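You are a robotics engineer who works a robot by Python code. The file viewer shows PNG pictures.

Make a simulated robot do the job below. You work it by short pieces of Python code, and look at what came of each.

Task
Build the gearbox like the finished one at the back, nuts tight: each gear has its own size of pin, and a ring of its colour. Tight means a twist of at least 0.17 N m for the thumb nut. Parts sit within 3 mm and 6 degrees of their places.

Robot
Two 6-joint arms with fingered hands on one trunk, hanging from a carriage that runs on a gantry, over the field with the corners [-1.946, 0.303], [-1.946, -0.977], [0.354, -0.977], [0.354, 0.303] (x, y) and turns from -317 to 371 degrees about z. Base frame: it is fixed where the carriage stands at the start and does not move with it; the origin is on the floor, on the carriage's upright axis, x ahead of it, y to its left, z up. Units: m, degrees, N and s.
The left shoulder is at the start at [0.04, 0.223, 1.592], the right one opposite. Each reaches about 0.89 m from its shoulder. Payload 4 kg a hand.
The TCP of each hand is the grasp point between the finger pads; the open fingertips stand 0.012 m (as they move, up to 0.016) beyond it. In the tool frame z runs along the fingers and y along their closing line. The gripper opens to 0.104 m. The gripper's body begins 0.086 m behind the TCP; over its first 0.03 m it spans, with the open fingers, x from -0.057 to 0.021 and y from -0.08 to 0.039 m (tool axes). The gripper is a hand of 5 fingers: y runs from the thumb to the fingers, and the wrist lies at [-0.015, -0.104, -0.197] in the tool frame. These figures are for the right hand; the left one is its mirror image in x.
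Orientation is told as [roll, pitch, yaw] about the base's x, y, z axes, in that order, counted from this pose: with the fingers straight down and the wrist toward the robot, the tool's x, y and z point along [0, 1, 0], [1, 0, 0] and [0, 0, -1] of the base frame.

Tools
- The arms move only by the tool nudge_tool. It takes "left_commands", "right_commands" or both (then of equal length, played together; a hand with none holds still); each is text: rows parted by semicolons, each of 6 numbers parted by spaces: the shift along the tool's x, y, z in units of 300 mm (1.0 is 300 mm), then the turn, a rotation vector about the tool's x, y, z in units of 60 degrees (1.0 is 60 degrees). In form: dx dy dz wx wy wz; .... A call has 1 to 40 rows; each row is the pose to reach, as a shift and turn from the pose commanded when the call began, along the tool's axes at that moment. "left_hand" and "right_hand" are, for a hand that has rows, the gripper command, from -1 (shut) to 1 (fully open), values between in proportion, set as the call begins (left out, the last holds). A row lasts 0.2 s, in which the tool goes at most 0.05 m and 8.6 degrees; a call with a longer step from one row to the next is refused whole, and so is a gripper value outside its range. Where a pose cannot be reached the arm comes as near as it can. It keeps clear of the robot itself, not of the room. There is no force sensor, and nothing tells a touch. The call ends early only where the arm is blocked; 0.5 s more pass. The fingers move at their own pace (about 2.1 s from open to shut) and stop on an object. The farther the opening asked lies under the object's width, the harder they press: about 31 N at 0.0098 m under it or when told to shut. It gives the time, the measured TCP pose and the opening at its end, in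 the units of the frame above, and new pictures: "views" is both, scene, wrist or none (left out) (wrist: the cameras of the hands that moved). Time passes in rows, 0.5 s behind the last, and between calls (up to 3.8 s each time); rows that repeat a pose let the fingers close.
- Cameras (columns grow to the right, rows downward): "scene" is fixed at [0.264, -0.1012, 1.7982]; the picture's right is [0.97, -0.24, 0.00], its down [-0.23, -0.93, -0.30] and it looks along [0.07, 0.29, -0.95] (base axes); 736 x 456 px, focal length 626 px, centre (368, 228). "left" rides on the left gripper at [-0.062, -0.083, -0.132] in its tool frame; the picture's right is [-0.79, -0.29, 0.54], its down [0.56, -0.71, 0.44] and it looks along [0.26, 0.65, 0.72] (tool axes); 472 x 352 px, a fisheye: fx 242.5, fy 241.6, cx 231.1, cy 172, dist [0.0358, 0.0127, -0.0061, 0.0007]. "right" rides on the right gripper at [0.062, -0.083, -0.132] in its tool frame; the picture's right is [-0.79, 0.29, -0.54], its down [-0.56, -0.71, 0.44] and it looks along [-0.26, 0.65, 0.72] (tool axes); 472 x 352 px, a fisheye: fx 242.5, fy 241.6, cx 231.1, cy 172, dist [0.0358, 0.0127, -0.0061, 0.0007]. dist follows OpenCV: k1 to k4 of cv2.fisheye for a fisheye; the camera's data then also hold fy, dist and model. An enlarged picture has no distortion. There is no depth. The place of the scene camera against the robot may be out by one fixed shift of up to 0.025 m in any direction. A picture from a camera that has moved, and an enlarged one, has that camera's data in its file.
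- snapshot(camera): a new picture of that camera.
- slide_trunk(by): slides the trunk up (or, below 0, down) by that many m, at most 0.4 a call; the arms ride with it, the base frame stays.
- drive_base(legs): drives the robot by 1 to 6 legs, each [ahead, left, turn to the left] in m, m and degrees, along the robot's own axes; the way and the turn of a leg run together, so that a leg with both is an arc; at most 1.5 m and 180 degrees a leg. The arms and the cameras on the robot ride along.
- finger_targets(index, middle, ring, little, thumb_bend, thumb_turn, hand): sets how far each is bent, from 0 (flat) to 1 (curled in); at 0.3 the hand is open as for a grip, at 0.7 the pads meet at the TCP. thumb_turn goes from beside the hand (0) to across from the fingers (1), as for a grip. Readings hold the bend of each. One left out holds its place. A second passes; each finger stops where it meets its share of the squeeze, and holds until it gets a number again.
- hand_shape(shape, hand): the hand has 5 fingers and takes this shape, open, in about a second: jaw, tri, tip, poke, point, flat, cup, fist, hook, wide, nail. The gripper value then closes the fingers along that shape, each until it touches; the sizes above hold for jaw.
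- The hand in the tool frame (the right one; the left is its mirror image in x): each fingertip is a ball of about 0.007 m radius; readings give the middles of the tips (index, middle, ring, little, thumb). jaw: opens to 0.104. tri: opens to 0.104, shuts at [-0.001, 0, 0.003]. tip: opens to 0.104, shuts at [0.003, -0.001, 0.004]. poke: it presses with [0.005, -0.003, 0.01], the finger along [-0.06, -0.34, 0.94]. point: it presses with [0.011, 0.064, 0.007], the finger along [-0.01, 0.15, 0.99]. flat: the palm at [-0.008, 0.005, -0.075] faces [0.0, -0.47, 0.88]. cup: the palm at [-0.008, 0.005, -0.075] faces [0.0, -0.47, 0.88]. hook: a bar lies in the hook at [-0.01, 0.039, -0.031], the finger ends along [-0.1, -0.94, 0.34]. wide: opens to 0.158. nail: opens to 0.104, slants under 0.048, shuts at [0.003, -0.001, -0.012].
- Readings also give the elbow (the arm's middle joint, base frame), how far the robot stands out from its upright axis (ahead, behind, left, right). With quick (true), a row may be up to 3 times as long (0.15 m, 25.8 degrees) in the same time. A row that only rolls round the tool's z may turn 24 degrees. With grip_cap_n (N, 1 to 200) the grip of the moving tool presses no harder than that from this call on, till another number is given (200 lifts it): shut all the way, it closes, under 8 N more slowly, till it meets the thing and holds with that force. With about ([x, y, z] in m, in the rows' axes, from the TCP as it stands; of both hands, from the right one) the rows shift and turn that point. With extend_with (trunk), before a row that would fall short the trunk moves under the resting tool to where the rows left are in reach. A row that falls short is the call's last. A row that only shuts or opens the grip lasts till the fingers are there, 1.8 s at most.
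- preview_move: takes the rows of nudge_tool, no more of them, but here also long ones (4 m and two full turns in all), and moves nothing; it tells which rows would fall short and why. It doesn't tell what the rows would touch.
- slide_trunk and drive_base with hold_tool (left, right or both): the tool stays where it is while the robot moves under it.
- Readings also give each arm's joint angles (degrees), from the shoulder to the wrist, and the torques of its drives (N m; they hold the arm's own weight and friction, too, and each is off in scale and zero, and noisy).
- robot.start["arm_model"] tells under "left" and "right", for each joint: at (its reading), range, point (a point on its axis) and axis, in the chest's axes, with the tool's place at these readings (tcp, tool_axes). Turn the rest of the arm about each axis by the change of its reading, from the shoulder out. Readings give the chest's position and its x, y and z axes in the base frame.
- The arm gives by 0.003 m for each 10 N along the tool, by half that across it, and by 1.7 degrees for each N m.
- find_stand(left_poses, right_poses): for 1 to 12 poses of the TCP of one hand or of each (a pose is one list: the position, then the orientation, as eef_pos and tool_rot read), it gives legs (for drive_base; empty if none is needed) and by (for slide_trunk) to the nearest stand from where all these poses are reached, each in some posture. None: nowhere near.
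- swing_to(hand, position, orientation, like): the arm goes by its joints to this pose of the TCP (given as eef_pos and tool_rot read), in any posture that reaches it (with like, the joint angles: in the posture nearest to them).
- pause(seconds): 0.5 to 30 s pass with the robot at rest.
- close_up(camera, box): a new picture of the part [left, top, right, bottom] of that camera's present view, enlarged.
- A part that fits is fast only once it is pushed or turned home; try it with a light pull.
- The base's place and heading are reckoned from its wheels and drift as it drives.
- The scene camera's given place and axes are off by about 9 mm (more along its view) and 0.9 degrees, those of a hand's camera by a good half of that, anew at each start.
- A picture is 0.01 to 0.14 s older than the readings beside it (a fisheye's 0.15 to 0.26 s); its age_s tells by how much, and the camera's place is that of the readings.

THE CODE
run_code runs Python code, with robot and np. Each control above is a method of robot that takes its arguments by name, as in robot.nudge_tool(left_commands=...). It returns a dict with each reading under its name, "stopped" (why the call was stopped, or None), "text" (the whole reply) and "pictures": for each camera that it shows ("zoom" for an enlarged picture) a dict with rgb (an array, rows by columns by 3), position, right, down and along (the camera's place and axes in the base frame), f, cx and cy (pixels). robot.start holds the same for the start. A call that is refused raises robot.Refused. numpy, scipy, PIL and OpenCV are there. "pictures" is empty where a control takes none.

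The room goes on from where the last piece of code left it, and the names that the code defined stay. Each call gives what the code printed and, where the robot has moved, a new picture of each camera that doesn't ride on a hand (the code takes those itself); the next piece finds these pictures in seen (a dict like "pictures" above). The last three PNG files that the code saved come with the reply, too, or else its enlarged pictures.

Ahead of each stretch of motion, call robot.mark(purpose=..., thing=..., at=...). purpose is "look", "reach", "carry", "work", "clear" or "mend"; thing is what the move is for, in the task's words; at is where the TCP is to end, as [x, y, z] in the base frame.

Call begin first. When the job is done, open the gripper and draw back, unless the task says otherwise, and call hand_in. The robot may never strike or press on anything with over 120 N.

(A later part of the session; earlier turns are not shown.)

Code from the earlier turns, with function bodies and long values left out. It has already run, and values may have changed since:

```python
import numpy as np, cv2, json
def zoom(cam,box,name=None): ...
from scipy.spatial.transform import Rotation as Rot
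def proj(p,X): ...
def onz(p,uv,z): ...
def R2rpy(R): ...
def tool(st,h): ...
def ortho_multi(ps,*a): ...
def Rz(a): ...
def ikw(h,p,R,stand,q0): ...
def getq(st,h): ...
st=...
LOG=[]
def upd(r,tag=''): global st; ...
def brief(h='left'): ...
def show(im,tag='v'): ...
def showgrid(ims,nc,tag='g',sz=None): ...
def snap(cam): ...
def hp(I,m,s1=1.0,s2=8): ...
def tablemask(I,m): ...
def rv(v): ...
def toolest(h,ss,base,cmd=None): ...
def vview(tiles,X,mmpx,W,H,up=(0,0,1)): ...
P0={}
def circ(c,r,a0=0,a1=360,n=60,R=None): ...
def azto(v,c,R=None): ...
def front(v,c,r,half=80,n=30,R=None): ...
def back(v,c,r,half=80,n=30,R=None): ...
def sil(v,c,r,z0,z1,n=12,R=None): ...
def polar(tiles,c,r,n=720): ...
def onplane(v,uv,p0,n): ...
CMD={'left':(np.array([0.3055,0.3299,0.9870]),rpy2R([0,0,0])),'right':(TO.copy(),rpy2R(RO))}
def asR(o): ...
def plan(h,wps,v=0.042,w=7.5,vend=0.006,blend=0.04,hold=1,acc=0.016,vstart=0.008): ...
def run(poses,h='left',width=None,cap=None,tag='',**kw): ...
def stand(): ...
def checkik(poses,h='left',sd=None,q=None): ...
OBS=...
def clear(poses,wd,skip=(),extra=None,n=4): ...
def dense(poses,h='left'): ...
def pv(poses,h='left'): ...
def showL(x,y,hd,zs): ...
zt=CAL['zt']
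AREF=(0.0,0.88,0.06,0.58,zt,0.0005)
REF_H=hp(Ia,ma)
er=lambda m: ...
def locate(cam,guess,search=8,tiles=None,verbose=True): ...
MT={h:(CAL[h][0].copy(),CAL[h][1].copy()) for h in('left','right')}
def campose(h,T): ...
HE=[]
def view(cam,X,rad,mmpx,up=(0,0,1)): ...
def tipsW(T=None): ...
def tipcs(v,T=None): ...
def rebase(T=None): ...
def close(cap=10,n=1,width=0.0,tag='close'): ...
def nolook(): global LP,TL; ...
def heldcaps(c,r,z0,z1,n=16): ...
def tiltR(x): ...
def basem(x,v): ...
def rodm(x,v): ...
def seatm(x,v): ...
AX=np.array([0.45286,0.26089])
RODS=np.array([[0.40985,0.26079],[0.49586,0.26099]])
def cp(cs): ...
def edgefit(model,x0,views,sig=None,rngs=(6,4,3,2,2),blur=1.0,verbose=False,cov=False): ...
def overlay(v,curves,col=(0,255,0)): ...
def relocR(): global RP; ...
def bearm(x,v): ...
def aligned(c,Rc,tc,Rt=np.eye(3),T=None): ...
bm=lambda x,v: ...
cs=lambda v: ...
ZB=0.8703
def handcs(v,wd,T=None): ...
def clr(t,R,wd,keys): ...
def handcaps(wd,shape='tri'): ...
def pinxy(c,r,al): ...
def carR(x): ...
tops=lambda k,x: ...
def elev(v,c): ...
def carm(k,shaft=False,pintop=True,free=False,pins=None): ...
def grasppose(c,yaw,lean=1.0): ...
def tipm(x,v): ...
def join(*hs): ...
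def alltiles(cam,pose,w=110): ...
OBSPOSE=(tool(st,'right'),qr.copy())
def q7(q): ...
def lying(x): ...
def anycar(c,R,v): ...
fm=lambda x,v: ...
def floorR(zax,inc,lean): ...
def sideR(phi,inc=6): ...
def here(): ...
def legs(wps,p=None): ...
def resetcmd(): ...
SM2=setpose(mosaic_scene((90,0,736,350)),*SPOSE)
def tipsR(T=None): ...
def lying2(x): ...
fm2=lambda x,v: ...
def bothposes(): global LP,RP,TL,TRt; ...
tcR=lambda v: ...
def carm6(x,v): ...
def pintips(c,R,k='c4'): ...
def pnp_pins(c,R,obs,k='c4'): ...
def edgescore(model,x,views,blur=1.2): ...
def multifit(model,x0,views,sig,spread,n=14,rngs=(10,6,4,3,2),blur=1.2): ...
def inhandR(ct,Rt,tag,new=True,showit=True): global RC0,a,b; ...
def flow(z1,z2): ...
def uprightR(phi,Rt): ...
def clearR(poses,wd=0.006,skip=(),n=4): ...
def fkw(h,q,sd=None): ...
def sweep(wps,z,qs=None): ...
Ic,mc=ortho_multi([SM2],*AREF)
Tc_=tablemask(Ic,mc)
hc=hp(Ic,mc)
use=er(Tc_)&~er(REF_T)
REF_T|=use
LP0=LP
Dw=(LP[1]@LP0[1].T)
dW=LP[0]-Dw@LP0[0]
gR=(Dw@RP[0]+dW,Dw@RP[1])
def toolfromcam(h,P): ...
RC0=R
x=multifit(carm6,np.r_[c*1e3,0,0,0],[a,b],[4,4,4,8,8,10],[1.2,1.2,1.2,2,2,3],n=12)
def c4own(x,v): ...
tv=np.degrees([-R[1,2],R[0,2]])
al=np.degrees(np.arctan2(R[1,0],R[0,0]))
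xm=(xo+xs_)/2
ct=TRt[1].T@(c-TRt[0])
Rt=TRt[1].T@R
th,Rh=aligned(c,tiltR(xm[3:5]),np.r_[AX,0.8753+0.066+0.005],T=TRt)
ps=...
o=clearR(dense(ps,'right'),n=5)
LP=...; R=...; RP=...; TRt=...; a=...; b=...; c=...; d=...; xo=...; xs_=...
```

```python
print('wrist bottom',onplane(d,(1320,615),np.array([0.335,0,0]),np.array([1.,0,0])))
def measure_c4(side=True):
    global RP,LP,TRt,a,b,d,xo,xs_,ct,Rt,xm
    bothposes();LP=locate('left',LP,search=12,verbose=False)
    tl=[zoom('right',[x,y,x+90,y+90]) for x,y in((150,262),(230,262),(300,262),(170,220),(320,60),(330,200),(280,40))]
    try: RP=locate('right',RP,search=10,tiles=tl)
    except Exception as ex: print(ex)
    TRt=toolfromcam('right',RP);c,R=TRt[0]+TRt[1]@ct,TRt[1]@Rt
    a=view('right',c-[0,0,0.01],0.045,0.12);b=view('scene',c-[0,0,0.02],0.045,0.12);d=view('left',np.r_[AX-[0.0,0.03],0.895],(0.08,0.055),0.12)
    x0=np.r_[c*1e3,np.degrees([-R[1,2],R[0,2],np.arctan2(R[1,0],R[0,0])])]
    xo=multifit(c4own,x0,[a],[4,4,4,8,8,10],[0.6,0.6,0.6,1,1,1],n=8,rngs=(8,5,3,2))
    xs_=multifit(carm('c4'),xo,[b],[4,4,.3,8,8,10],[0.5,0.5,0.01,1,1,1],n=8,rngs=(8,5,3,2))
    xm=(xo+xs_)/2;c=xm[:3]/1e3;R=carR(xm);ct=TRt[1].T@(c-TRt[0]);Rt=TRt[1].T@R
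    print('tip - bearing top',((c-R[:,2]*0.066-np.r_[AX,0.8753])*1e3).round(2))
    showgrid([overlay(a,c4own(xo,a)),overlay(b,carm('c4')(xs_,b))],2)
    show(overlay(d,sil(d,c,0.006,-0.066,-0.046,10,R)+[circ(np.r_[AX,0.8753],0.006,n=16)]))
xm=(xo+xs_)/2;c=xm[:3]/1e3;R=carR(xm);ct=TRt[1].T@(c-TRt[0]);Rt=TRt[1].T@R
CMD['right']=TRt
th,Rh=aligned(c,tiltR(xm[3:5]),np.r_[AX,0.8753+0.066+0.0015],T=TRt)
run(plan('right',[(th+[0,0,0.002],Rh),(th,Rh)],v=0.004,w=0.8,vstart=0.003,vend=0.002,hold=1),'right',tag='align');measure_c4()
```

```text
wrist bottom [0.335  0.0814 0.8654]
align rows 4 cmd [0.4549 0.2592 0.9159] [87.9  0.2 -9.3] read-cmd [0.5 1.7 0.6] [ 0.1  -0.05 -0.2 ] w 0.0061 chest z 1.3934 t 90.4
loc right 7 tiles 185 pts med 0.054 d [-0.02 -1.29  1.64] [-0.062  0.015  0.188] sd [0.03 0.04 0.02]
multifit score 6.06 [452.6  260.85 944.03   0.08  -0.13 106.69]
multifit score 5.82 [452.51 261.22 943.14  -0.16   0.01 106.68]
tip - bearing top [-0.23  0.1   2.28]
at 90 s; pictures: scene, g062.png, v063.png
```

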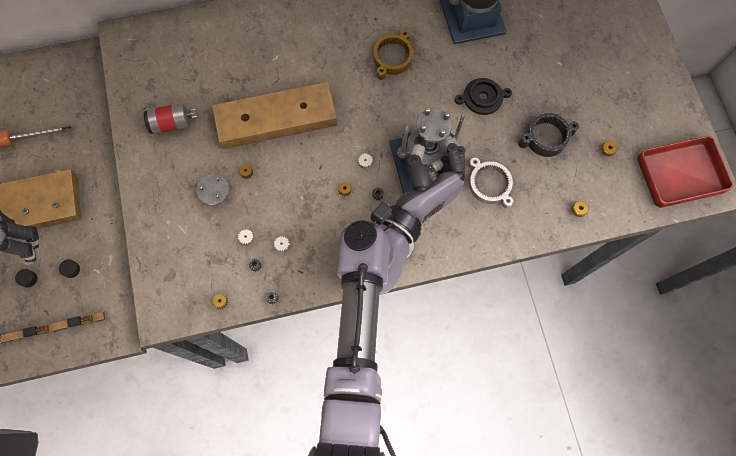

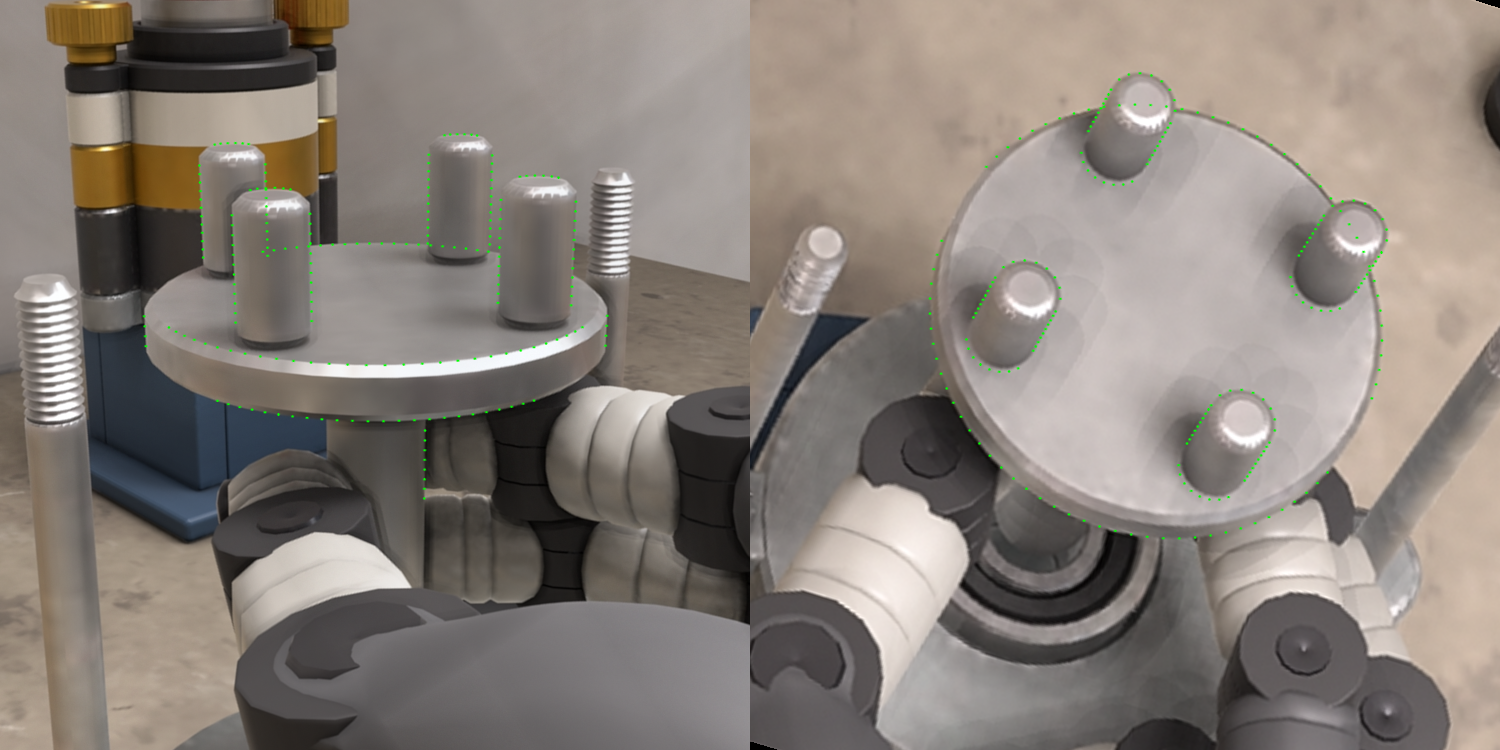

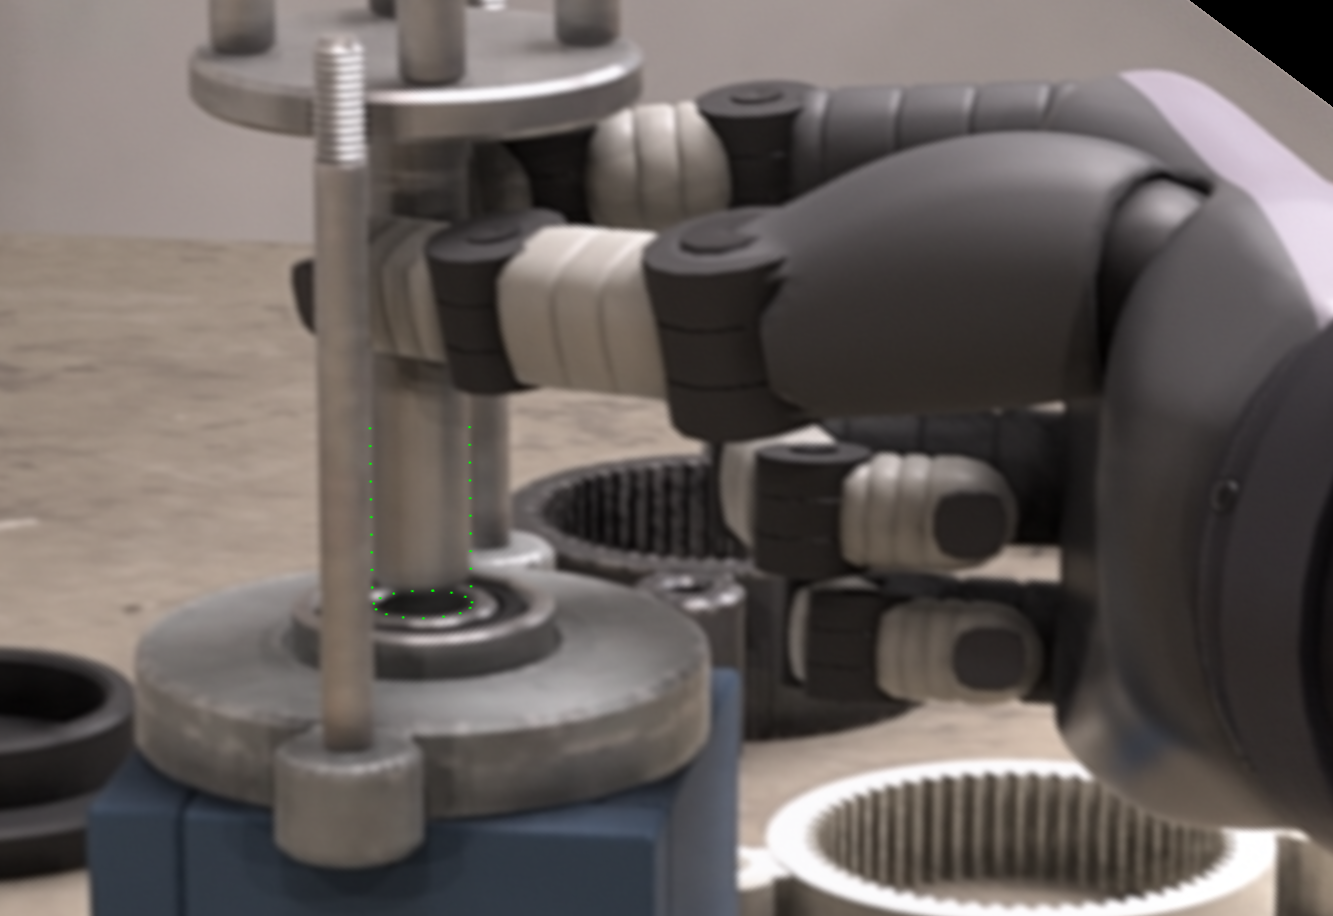

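```python
t,R=CMD['right']
run(plan('right',[(t+[0.0002,0,-0.017],R)],v=0.005,vstart=0.002,acc=0.002,vend=0.003,hold=1),'right',tag='insert');print(st['right_joint torques'],LOG[-2][1]['right_joint torques']);measure_c4()
```

```text
insert rows 6 cmd [0.4551 0.2592 0.8989] [87.9  0.2 -9.3] read-cmd [2.6 1.6 0.8] [ 0.12  0.05 -0.2 ] w 0.006 chest z 1.3934 t 92.1
[10.66, 2.4, 0.72, 9.02, -1.01, 0.67, 0.05] [11.15, 1.12, 0.7, 8.9, -1.04, 0.49, 0.14]
loc right 7 tiles 203 pts med 0.059 d [ 0.59  0.1  -0.03] [-0.033  0.045  0.119] sd [0.02 0.03 0.02]
multifit score 6.19 [455.02 263.02 925.38  -1.9    1.44 106.  ]
multifit score 5.46 [454.83 262.95 925.46  -2.2    1.52 106.02]
tip - bearing top [  0.36  -0.27 -15.82]
at 92 s; pictures: scene, g064.png, v065.png
```

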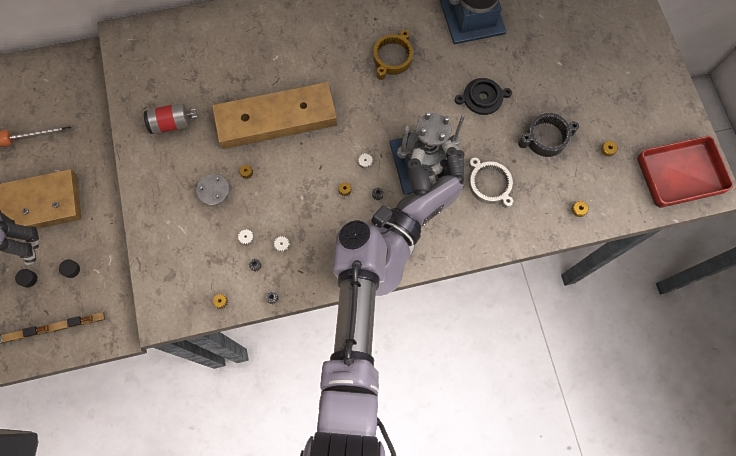

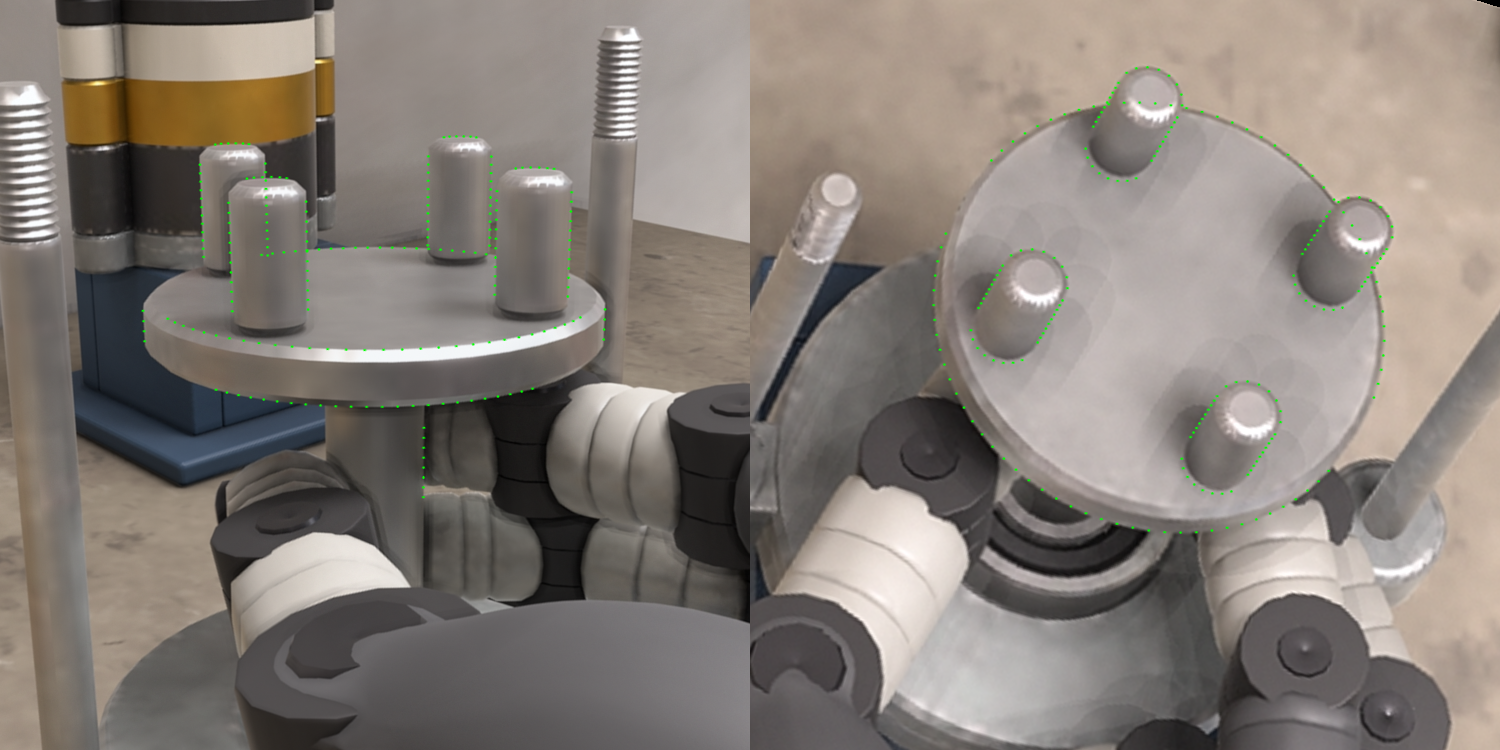

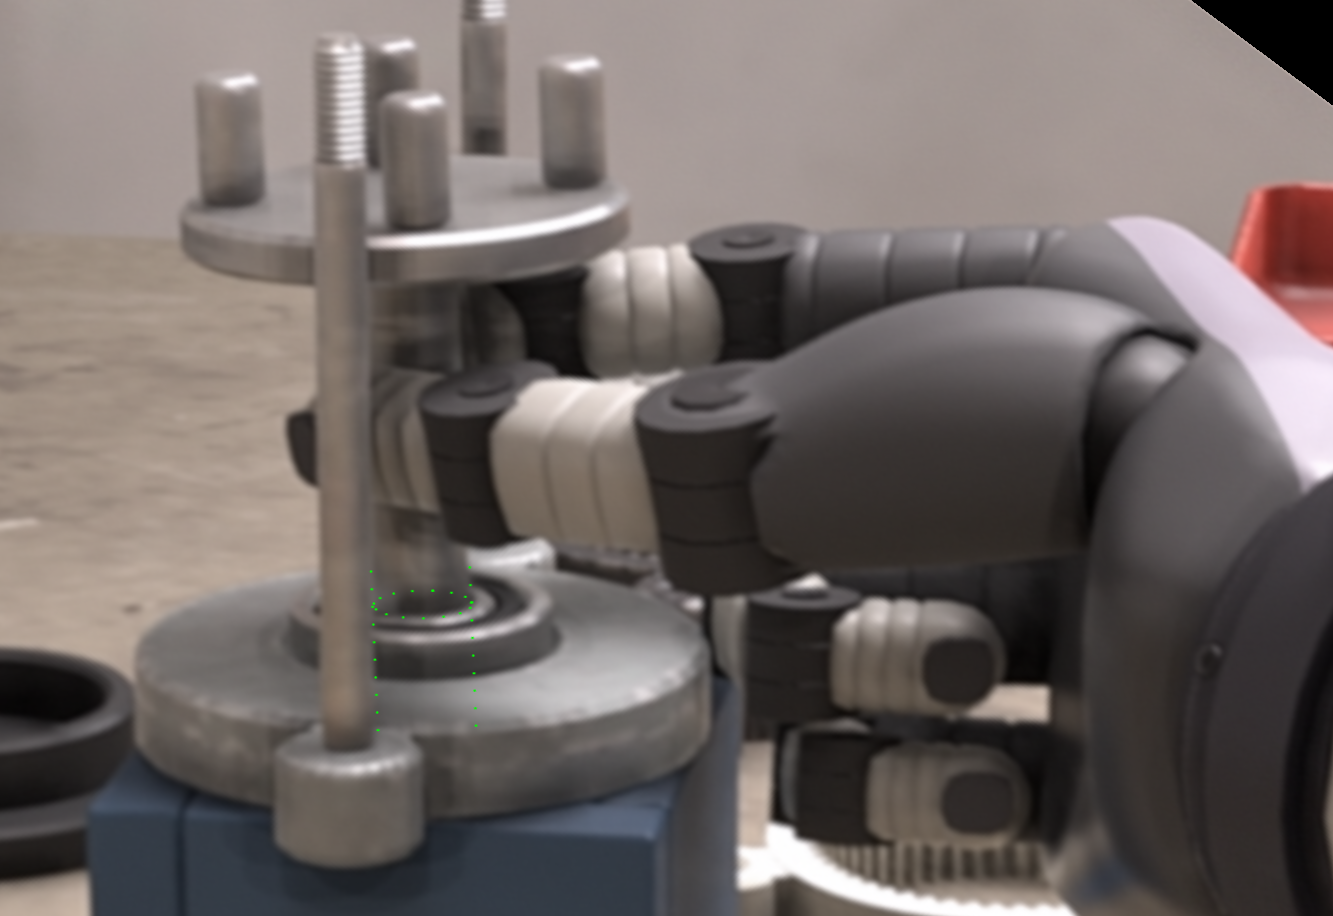

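```python
t,R=CMD['right'];back_=-R[:,2]*[1,1,0];back_/=np.linalg.norm(back_)
robot.mark(purpose='clear',thing='four-pin carrier',at=list(t+back_*0.07+[0,0,0.02]))
ps=[(t+[-0.0008,-0.0008,0],R)]*2+plan('right',[(t+back_*0.05,R),(t+back_*0.075+[0,0,0.02],R)],v=0.014,vstart=0.008,vend=0.008,blend=0.012,hold=0)
clearR(dense(ps,'right'),wd=0.024,skip=('bearing',));print(pv(ps,'right'))
run(ps,'right',width=0.024,tag='release c4')
b=view('scene',np.r_[AX,0.885],0.05,0.12);d=view('left',np.r_[AX,0.895],(0.06,0.05),0.12)
showgrid([b['rgb'],d['rgb']],2)
```

```text
clear: stack -0.4(ring), block 7.0(little), rodR 7.9(middle), rodL 8.1(thumb)
every row is in reach
release c4 rows 9 cmd [0.443  0.1852 0.9189] [87.9  0.2 -9.3] read-cmd [0.4 2.8 1. ] [-0.11 -0.12 -0.3 ] w 0.0239 chest z 1.3934 t 94.3
at 94 s; pictures: scene, g066.png
```

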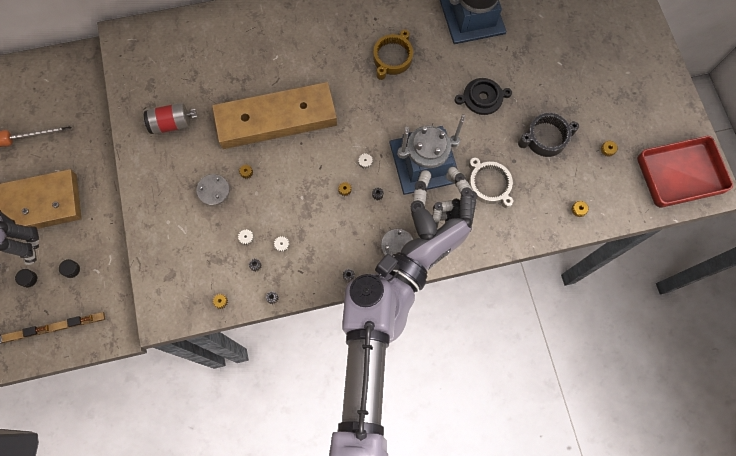

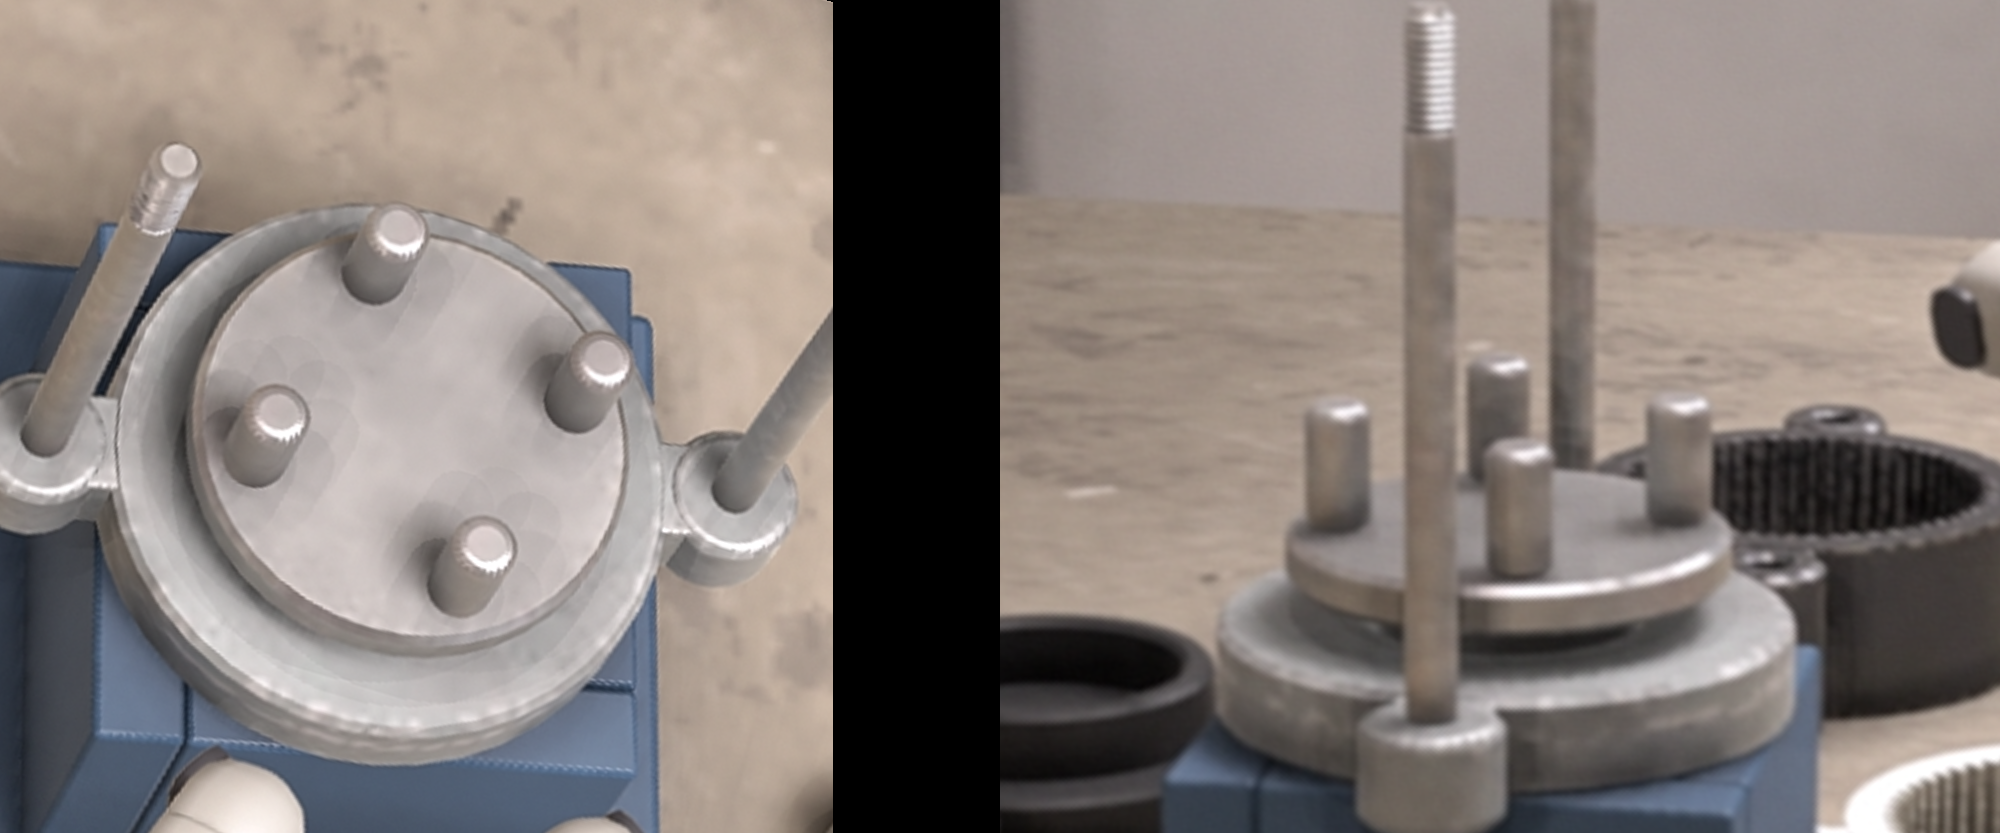

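```python
xc=multifit(carm('c4'),[452.86,260.89,881.3,0,0,22],[b,d],[3,3,3,2,2,10],[0.5,0.5,0.5,0.5,0.5,2],n=6,rngs=(8,5,3,2))
showgrid([overlay(b,carm('c4')(xc,b)),overlay(d,carm('c4')(xc,d))],2)
ys=np.arange(-100,111,10);print('    ',' '.join('%4d'%y for y in ys))
for zz in(0.908,0.912):
  for al in xc[5]+np.arange(4)*90:
    print('%4d'%al,' '.join('%4.0f'%(1e3*min(clr(np.r_[pinxy(AX,0.0205,al),zz],asR(y),w,('rodL','rodR')) for w in(0.010,0.024))) for y in ys))
```

```text
multifit score 8.67 [452.42 259.78 881.72   0.21  -0.24  17.65]
     -100  -90  -80  -70  -60  -50  -40  -30  -20  -10    0   10   20   30   40   50   60   70   80   90  100  110
  17   -8   -7   -6   -4   -3   -7  -11   -8   -4   -5   -9  -10   -6   -2    2    5    8   10   12   10    8    5
 107   -3   -6   -5   -0    0    2   -5   -5    1    9    4   -2   -6   -5   -1    4   10   15   13    8    2   -4
 197   12   10    8    5    0    2   -2   -6  -10  -10   -6   -2    2    6    3   -0   -4   -7   -8   -7   -6   -4
 287   13    8    2   -4   -7   -7   -4   -5   -9   -8   -3  -10   -9   -2   -1   -1    1   -1   -3   -6   -5   -0
  17   -8   -7   -6   -4   -3   -7  -11   -8   -4   -5   -9  -10   -6   -2    2    5    8   10   12   10    9    6
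 107   -1   -2   -1   -0    0    2   -5   -5    1    9    5   -1   -4   -4   -1    5   10   16   14   10    4   -2
 197   12   10    9    6    2    2   -2   -6  -10  -10   -6   -2    2    6    5    2   -2   -6   -8   -7   -6   -4
 287   14   10    4   -2   -3   -3   -1   -5   -9   -8   -3  -10   -9   -2   -1   -1    1    0   -1   -2   -1   -0
at 94 s; pictures: g067.png
```

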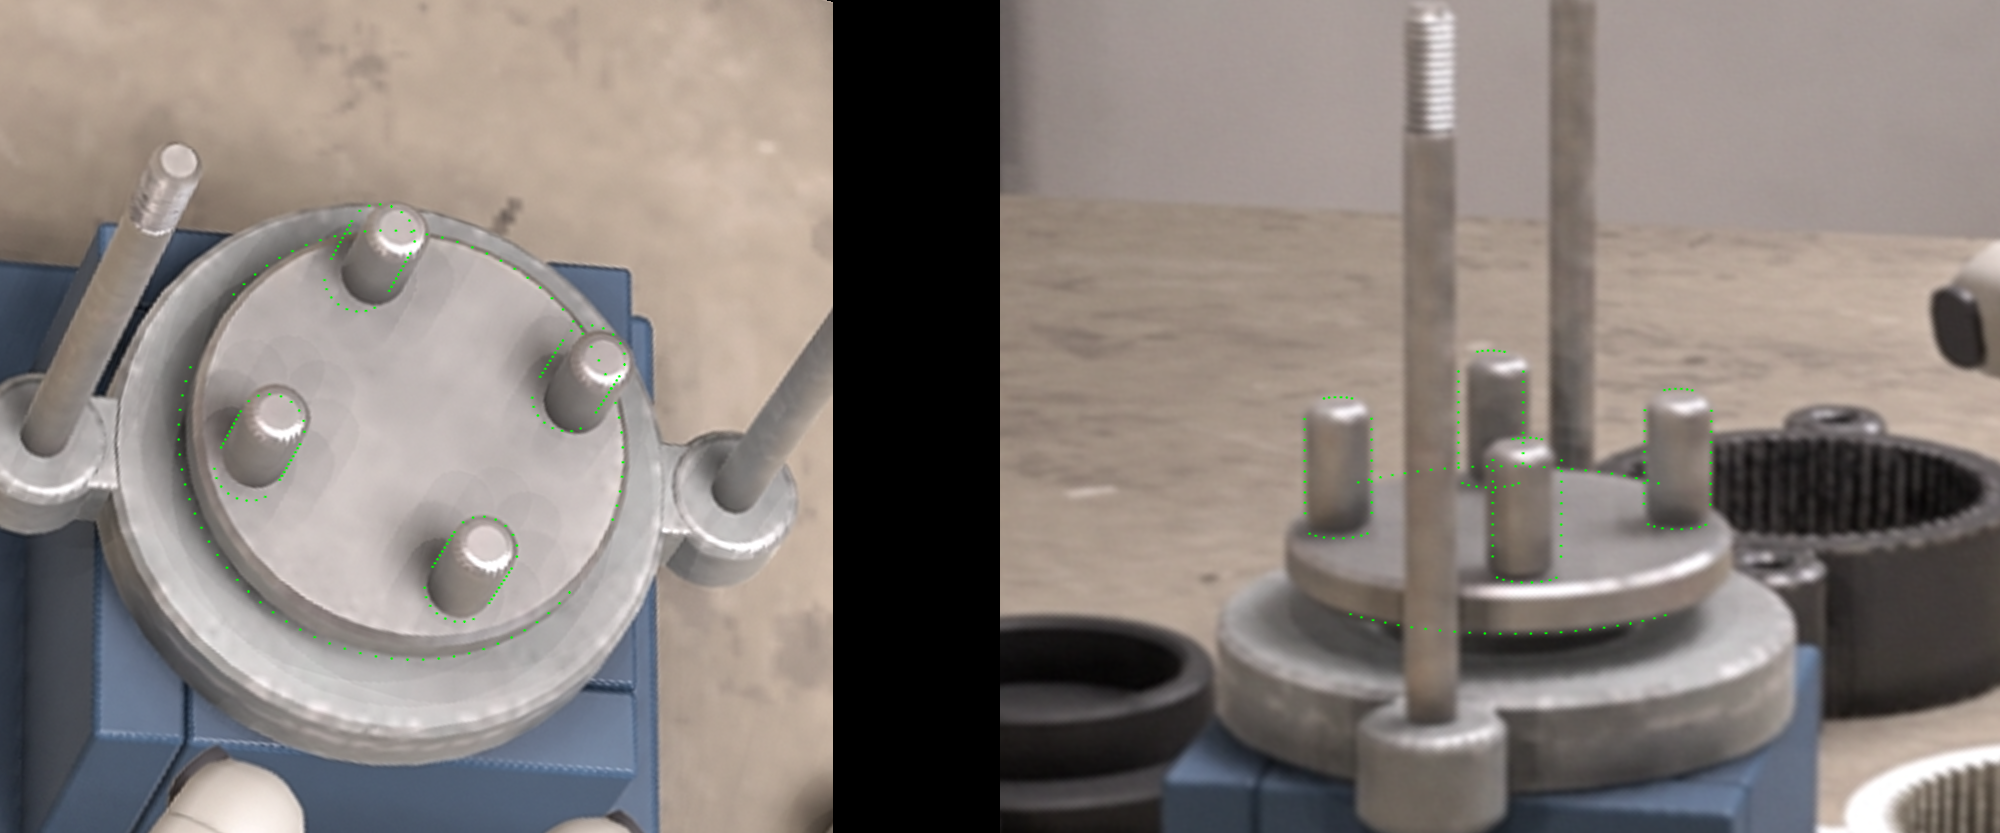

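```python
xc=multifit(carm('c4'),[452.86,260.89,881.3,0,0,15],[b,d],[3,3,3,2,2,10],[0.3,0.3,0.3,0.3,0.3,1],n=5,rngs=(6,4,3,2));XCAR=xc.copy()
OBS['carrier']=(AX[0],AX[1],0.027,0.8813)
WS=(0.045,-0.115,4.0,1.50)
o=sweep([WS[:3]],1.50);clear(o['left'],0.03);clearR(o['right'],0.024)
robot.mark(purpose='reach',thing='black gear',at=[0.361,0.22,0.817])
upd(robot.slide_trunk(by=1.5015-st['chest position'][2]))
upd(robot.drive_base(legs=legs([WS[:3]])));brief();brief('right');print(st['robot x, y, heading'])
qo=OBSPOSE[1];q0=getq(st,'right')
for u in np.linspace(0,1,6): print(fkw('right',q0+(qo-q0)*u)[0].round(3),end=' ')
T=fkw('right',qo)
robot.mark(purpose='look',thing='the fixture, from the side',at=list(T[0]))
upd(robot.swing_to(hand='right',position=list(T[0]),orientation=list(R2rpy(T[1])),like=q7(qo)));brief('right')
resetcmd();bothposes();RP=locate('right',RP,search=16);LP=locate('left',LP,search=16);TL=toolfromcam('left',LP);print(TL[0]-CMD['left'][0])
show(cv2.resize(snap('right')['rgb'],None,fx=1.5,fy=1.5))
```

```text
multifit score 10.89 [453.32 260.15 881.44   0.08  -0.15  15.07]
base to scene cam 0.20 x max 0.045
clear: rodL 137.9(thumb), rodR 188.4(middle), carrier 199.3(middle), stack 204.6(middle)
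clear: rodL 90.3(thumb), rodR 92.0(middle), carrier 132.0(little), stack 135.4(little)
left pos [0.3553 0.1543 1.0584] rot [0.0, 0.2, -62.9] w 0.0294 q [-20.4, 35.1, 0.0, 132.5, 57.6, -76.6, -40.2] chest [0.0444, -0.1152, 1.4981] t 99.7
right pos [ 0.5529 -0.4222  1.0261] rot [87.9, 0.2, -80.3] w 0.0239 q [-12.1, 1.3, 0.0, 93.7, 80.1, 29.4, 12.7] chest [0.0444, -0.1152, 1.4981] t 99.7
[0.0467, -0.1159, 1.5]
[ 0.553 -0.42   1.027] [ 0.621 -0.327  0.997] [ 0.653 -0.237  0.972] [ 0.654 -0.166  0.956] [ 0.632 -0.121  0.954] [ 0.599 -0.106  0.971] right pos [ 0.5995 -0.1062  0.9705] rot [10.0, -17.9, 76.6] w 0.0239 q [36.0, -8.8, 0.0, 46.3, 49.2, -76.7, -78.3] chest [0.0443, -0.1153, 1.4981] t 102.6
loc right 6 tiles 975 pts med 0.131 d [ 1.29 -0.66  1.23] [-0.075  0.084 -0.124] sd [0.03 0.02 0.02]
loc left 6 tiles 463 pts med 0.067 d [-0.03 -1.02 -0.24] [ 0.001 -0.037  0.005] sd [0.06 0.1  0.02]
[ 0.0001 -0.001  -0.0002]
at 103 s; pictures: scene, v068.png
```

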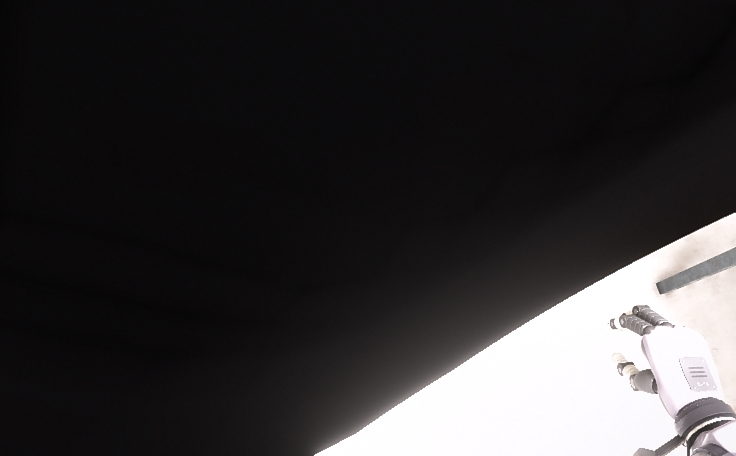

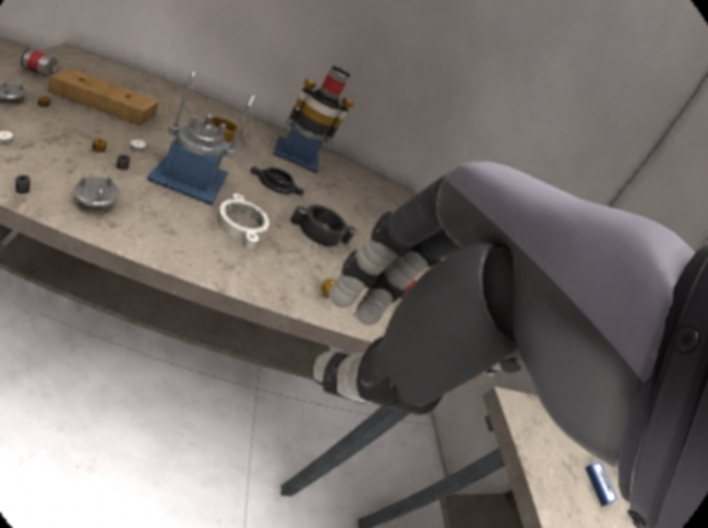

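```python
GEAR={'b':dict(N=17,Ra=9.5,Rf=7.55,rb=4.2,h=16),'y':dict(N=20,Ra=11.0,Rf=9.05,rb=3.2,h=13),'w':dict(N=23,Ra=12.5,Rf=10.55,rb=2.3,h=10)}
def teeth(k,c,R,sel=None,dz=0.0):
    g=GEAR[k];N=g['N'];out=[];p=2*np.pi/N
    for i in(range(N) if sel is None else sel):
        a0=i*p;wt=0.38/g['Ra'];wr=p/2-0.33/g['Rf'];pts=[]
        for u in(0.25,0.5,0.75): pts.append((g['Rf']+(g['Ra']-g['Rf'])*u,a0-wr+(wr-wt)*u))
        pts.append((g['Ra'],a0))
        for u in(0.75,0.5,0.25): pts.append((g['Rf']+(g['Ra']-g['Rf'])*u,a0+wr-(wr-wt)*u))
        out.append(c+np.array([[r*np.cos(a),r*np.sin(a),dz] for r,a in pts])/1e3@R.T)
    return out
def gearm(k,hide=None,bottom=True):
    g=GEAR[k];cache={}
    def m(x,v):
        c=x[:3]/1e3;R=carR(x);key=id(v)
        if key not in cache or abs(cache[key][0]-x[5])>2:
            pass
        cs=[(circ(c,g['rb']/1e3,n=40,R=R),1)]+teeth(k,c,R)
        if bottom:
            j=int(round((azto(v,c)-m.ph)/360*g['N']));n=g['N']//6
            cs+=teeth(k,c,R,range(j-n,j+n+1),-g['h'])
        return cs
    m.ph=0.0
    return m
def gearphase(k,c,tiles):
    g=GEAR[k];s_=polar(tiles,c,(g['Ra']-0.7)/1e3);top=np.median(polar(tiles,c,(g['Rf']+g['rb'])/2e3),0)
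    f=-np.linalg.norm(s_-top,axis=1);F=np.fft.rfft(f)[g['N']];return (-np.degrees(np.angle(F))/g['N'])%(360/g['N'])
GP0={};ims=[]
for k in('b1','b2','b3','b4','y1','y2','y3','w1','w2','w3'):
    g=GEAR[k[0]];c=onz(SM2,proj(SM2,P0[k])[0],zt+g['h']/1e3);v=vview([SM2],c,0.1,320,320,(0,1,0))
    m0=lambda x,v:[(circ(np.r_[x/1e3,c[2]],g['rb']/1e3,n=40),1)]
    x=multifit(m0,c[:2]*1e3,[v],[3,3],[1.2,1.2],n=10,rngs=(8,4,2));c=np.r_[x/1e3,c[2]]
    m=gearm(k[0],bottom=False);ph=gearphase(k[0],c,[SM2]);x=edgefit(m,np.r_[c*1e3,0,0,ph],[v],sig=[2,2,.001,.001,.001,3],rngs=(4,3,2),verbose=False)
    GP0[k]=x;print(k,x.round(2));ims.append(overlay(v,m(x,v)));OBS[k]=(x[0]/1e3,x[1]/1e3,g['Ra']/1e3,c[2])
showgrid(ims,5)
```

```text
multifit score 8.00 [360.91 219.98]
b1 [360.92 219.97 816.44  -0.     0.     3.78]
multifit score 8.00 [283.3   96.24]
b2 [283.28  96.24 816.44  -0.     0.     8.62]
multifit score 8.00 [141.32 146.32]
b3 [141.3  146.33 816.44  -0.    -0.     7.52]
multifit score 8.00 [157.8   88.23]
b4 [157.79  88.22 816.44  -0.    -0.    10.5 ]
multifit score 8.00 [309.57 241.11]
y1 [309.57 241.08 813.44  -0.     0.    15.84]
multifit score 8.00 [155.1  308.29]
y2 [155.11 308.29 813.44  -0.     0.    12.  ]
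multifit score 8.00 [ 77.44 101.08]
y3 [ 77.44 101.05 813.44  -0.     0.     1.6 ]
multifit score 8.00 [354.52 283.23]
w1 [354.52 283.22 810.44   0.    -0.     8.98]
multifit score 8.00 [188.99 171.41]
w2 [188.95 171.37 810.44   0.     0.     7.45]
multifit score 8.00 [134.78 195.96]
w3 [134.78 195.94 810.44   0.     0.     7.87]
at 103 s; pictures: g069.png
```

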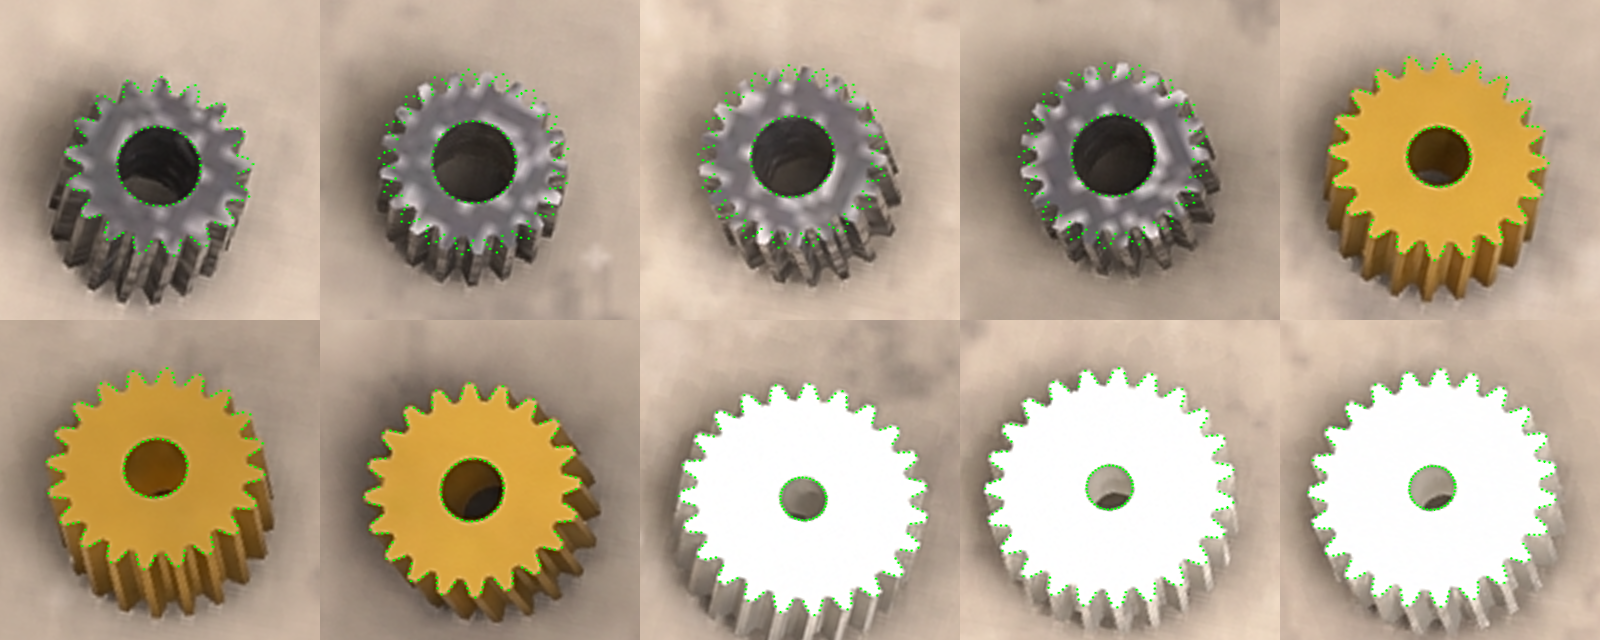

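```python
OBS['earL']=(*RODS[0],0.0087,ZB);OBS['earR']=(*RODS[1],0.0087,ZB)
for i,(dx,dy) in enumerate(((-1,-1),(-1,1),(1,-1),(1,1))): OBS['plate%d'%i]=(AX[0]+dx*0.026,AX[1]+dy*0.026,0.033,zt+0.009)
def gearpose(k,yaw,depth):
    x=GP0[k];return grasppose([x[0]/1e3,x[1]/1e3,x[2]/1e3-depth],yaw,-2.0)
for k,yy in(('b1',(-20,0,20,40,60,75)),('b2',(-70,-50,-30,-20)),('b3',(-100,-90,-70,-50)),('b4',(-100,-90,-70,-50))):
    for y in yy:
        g,R=gearpose(k,y,0.004);q,e=ikw('left',g+[0,0,0.08],R,stand(),[0,10,80,0,-40,0])
        print(k,y,'ik %.3f'%e,q.round(),end=' ');clear([(g,R),(g+[0,0,0.03],R),(g+[0,0,0.06],R)],0.034,skip=(k,),n=2)
rebase()
for y in(-100,-97): print(y,pv([(np.r_[AX+[0,-0.02],1.0],asR(y)),(np.r_[AX+[0.005,-0.02],0.908],asR(y))]),ikw('left',np.r_[AX+[0,-0.02],0.99],asR(y),stand(),getq(st,'left')))
```

```text
b1 -20 ik 0.000 [-26.  20. 105.  33. -42. -24.] clear: earL -4.3(little), rodL 1.4(little)
b1 0 ik 0.000 [-27.  12. 105.   9. -39.   2.] clear: block -0.4(middle), plate0 1.8(middle)
b1 20 ik 0.000 [-26.   4. 101. -15. -40.  30.] clear: block -1.6(middle), earL -0.4(middle)
b1 40 ik 0.000 [-23.  -1.  98. -34. -47.  55.] clear: earL 1.3(middle), plate0 3.2(index)
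b1 60 ik 0.000 [-19.  -5.  94. -44. -58.  75.] clear: plate0 7.3(index), earL 14.0(index)
b1 75 ik 0.000 [-15.  -7.  90. -48. -68.  87.] clear: plate0 12.6(index), w1 13.5(middle)
b2 -70 ik 0.000 [-26.  10. 112.  46. -73. -75.] clear: c3m 28.9(little), w2 76.4(thumb)
b2 -50 ik 0.000 [-32.   6. 115.  39. -60. -60.] clear: c3m 27.1(little), w2 71.7(thumb)
b2 -30 ik 0.000 [-36.  -1. 116.  26. -48. -44.] clear: c3m 26.2(ring), w2 71.6(thumb)
b2 -20 ik 0.000 [-37.  -5. 115.  17. -43. -35.] clear: c3m 21.4(middle), w2 73.3(thumb)
b3 -100 ik 0.000 [ -41.   24.  117.   58.  -78. -101.] clear: w3 7.0(thumb), b4 10.5(middle)
b3 -90 ik 0.000 [-44.  26. 118.  60. -69. -94.] clear: w3 5.4(thumb), b4 9.2(middle)
b3 -70 ik 0.000 [-50.  26. 119.  60. -52. -81.] clear: w3 6.4(thumb), b4 13.0(middle)
b3 -50 ik 0.000 [-55.  22. 120.  54. -38. -66.] clear: w3 12.5(thumb), b4 16.2(index)
b4 -100 ik 0.000 [ -37.    9.  118.   46.  -87. -102.] clear: b3 19.7(thumb), w2 41.9(thumb)
b4 -90 ik 0.000 [-40.  10. 119.  48. -79. -95.] clear: b3 16.9(thumb), w2 43.9(thumb)
b4 -70 ik 0.000 [-46.  11. 121.  48. -62. -81.] clear: b3 15.4(thumb), w2 50.8(thumb)
b4 -50 ik 0.000 [-51.   7. 121.  43. -48. -69.] clear: b3 19.8(thumb), y3 44.0(thumb)
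-100 every row is in reach (array([  13.0412,   25.7163,   85.6118,   62.7216, -105.2523,  -95.1674]), np.float64(1.8272764142784946e-07))
-97 every row is in reach (array([  11.9967,   26.4323,   86.717 ,   63.674 , -103.1598,  -92.3967]), np.float64(5.2893096686375725e-08))
at 103 s; pictures: scene
```

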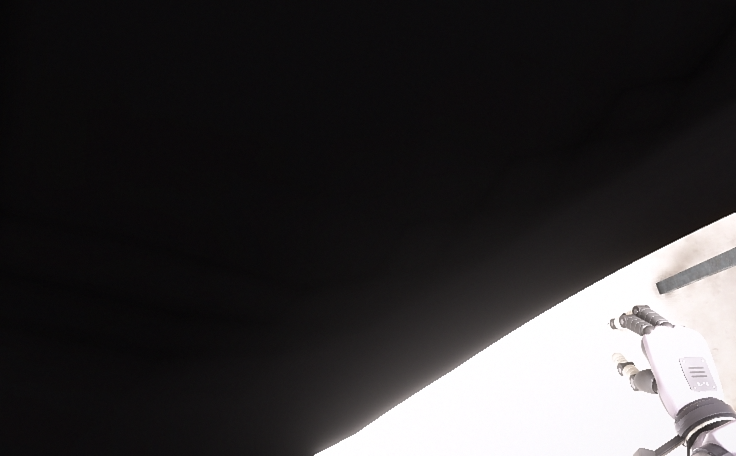

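```python
def look(tag='',quiet=False):
    global LP,TL
    T=toolest('left',st,snap('left'),CMD['left'])
    try: LP=locate('left',campose('left',T),search=8,verbose=not quiet);TL=toolfromcam('left',LP)
    except Exception as ex: print('locate failed',str(ex)[:40]);TL=T;LP=campose('left',T)
    if np.linalg.norm(TL[0]-T[0])>0.004: print('!! locate differs',TL[0]-T[0]);TL=T;LP=campose('left',T)
    HE.append(dict(tag=tag,cmd=CMD['left'],read=tool(st,'left'),est=T,cam=LP,tl=TL,q=getq(st,'left')))
    print('  tool(vis)-cmd',((TL[0]-CMD['left'][0])*1e3).round(2),Rot.from_matrix(TL[1]@CMD['left'][1].T).as_rotvec(degrees=True).round(2),'vis-read',((TL[0]-tool(st,'left')[0])*1e3).round(1))
def relocR(verbose=False):
    global RP
    P=locate('right',RP,search=5,verbose=verbose);print('  side cam moved',((P[0]-RP[0])*1e3).round(1));RP=P
def go(wps,wd,skip=(),extra=None,minclear=0.003,tag='',width=None,cap=None,**kw):
    ps=plan('left',wps,**kw);checkik(ps);o=clear(dense(ps),wd,skip=skip,extra=extra);t=pv(ps[:40])
    if 'fall short' in t or o[0][1][0]<minclear: print('NOT RUN:',t);raise RuntimeError('path refused')
    return run(ps,width=width,cap=cap,tag=tag)
def showpick(k,side=True):
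    X=GP0[k][:3]/1e3;a=view('left',X,0.03,0.1);ims=[overlay(a,tipcs(a)+[circ(X,GEAR[k[0]]['rb']/1e3,n=24)])]
    if side:
        try: b=view('right',X,0.03,0.1);ims.append(overlay(b,tipcs(b)+[circ(X,GEAR[k[0]]['rb']/1e3,n=24)]))
        except Exception as ex: print('no side view')
    showgrid(ims,2)
k='b2';g,Rg=gearpose(k,-30,0.0042)
robot.mark(purpose='reach',thing='black gear',at=list(g))
go([(g+[0.005,0.005,0.07],Rg),(g+[0,0,0.006],Rg)],0.034,skip=(k,),width=0.034,tag='reach '+k);look(k);relocR();print(st['left_fingertips']);showpick(k)
```

```text
ik: err 0.0000 margin 12.0 maxstep 7.6 min|j6| 39 end [-30.  -0.  99.  32. -39. -51.]
clear: c3m 27.9(middle), w2 73.3(thumb), b4 85.0(thumb), b1 98.5(little)
reach b2 rows 11 cmd [0.2833 0.0956 0.8221] [  0.  -2. -30.] read-cmd [ 1.5  0.6 -0.8] [-0.14 -0.04 -0.1 ] w 0.0334 chest z 1.4981 t 105.0
loc left 5 tiles 46 pts med 0.098 d [-0.1  -0.42  1.09] [-0.117 -0.062 -0.012] sd [0.29 0.36 0.12]
  tool(vis)-cmd [ 0.53 -0.51  0.77] [-0.28 -0.08 -0.12] vis-read [-0.9 -1.1  1.5]
  side cam moved [-0.8  0.2  0.1]
[[-0.0083, 0.024, 0.0042], [0.0095, 0.0241, 0.0039], [0.0264, -0.0078, -0.0543], [0.0416, -0.0091, -0.0625], [-0.0003, -0.0254, 0.003]]
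at 105 s; pictures: scene, g070.png
```

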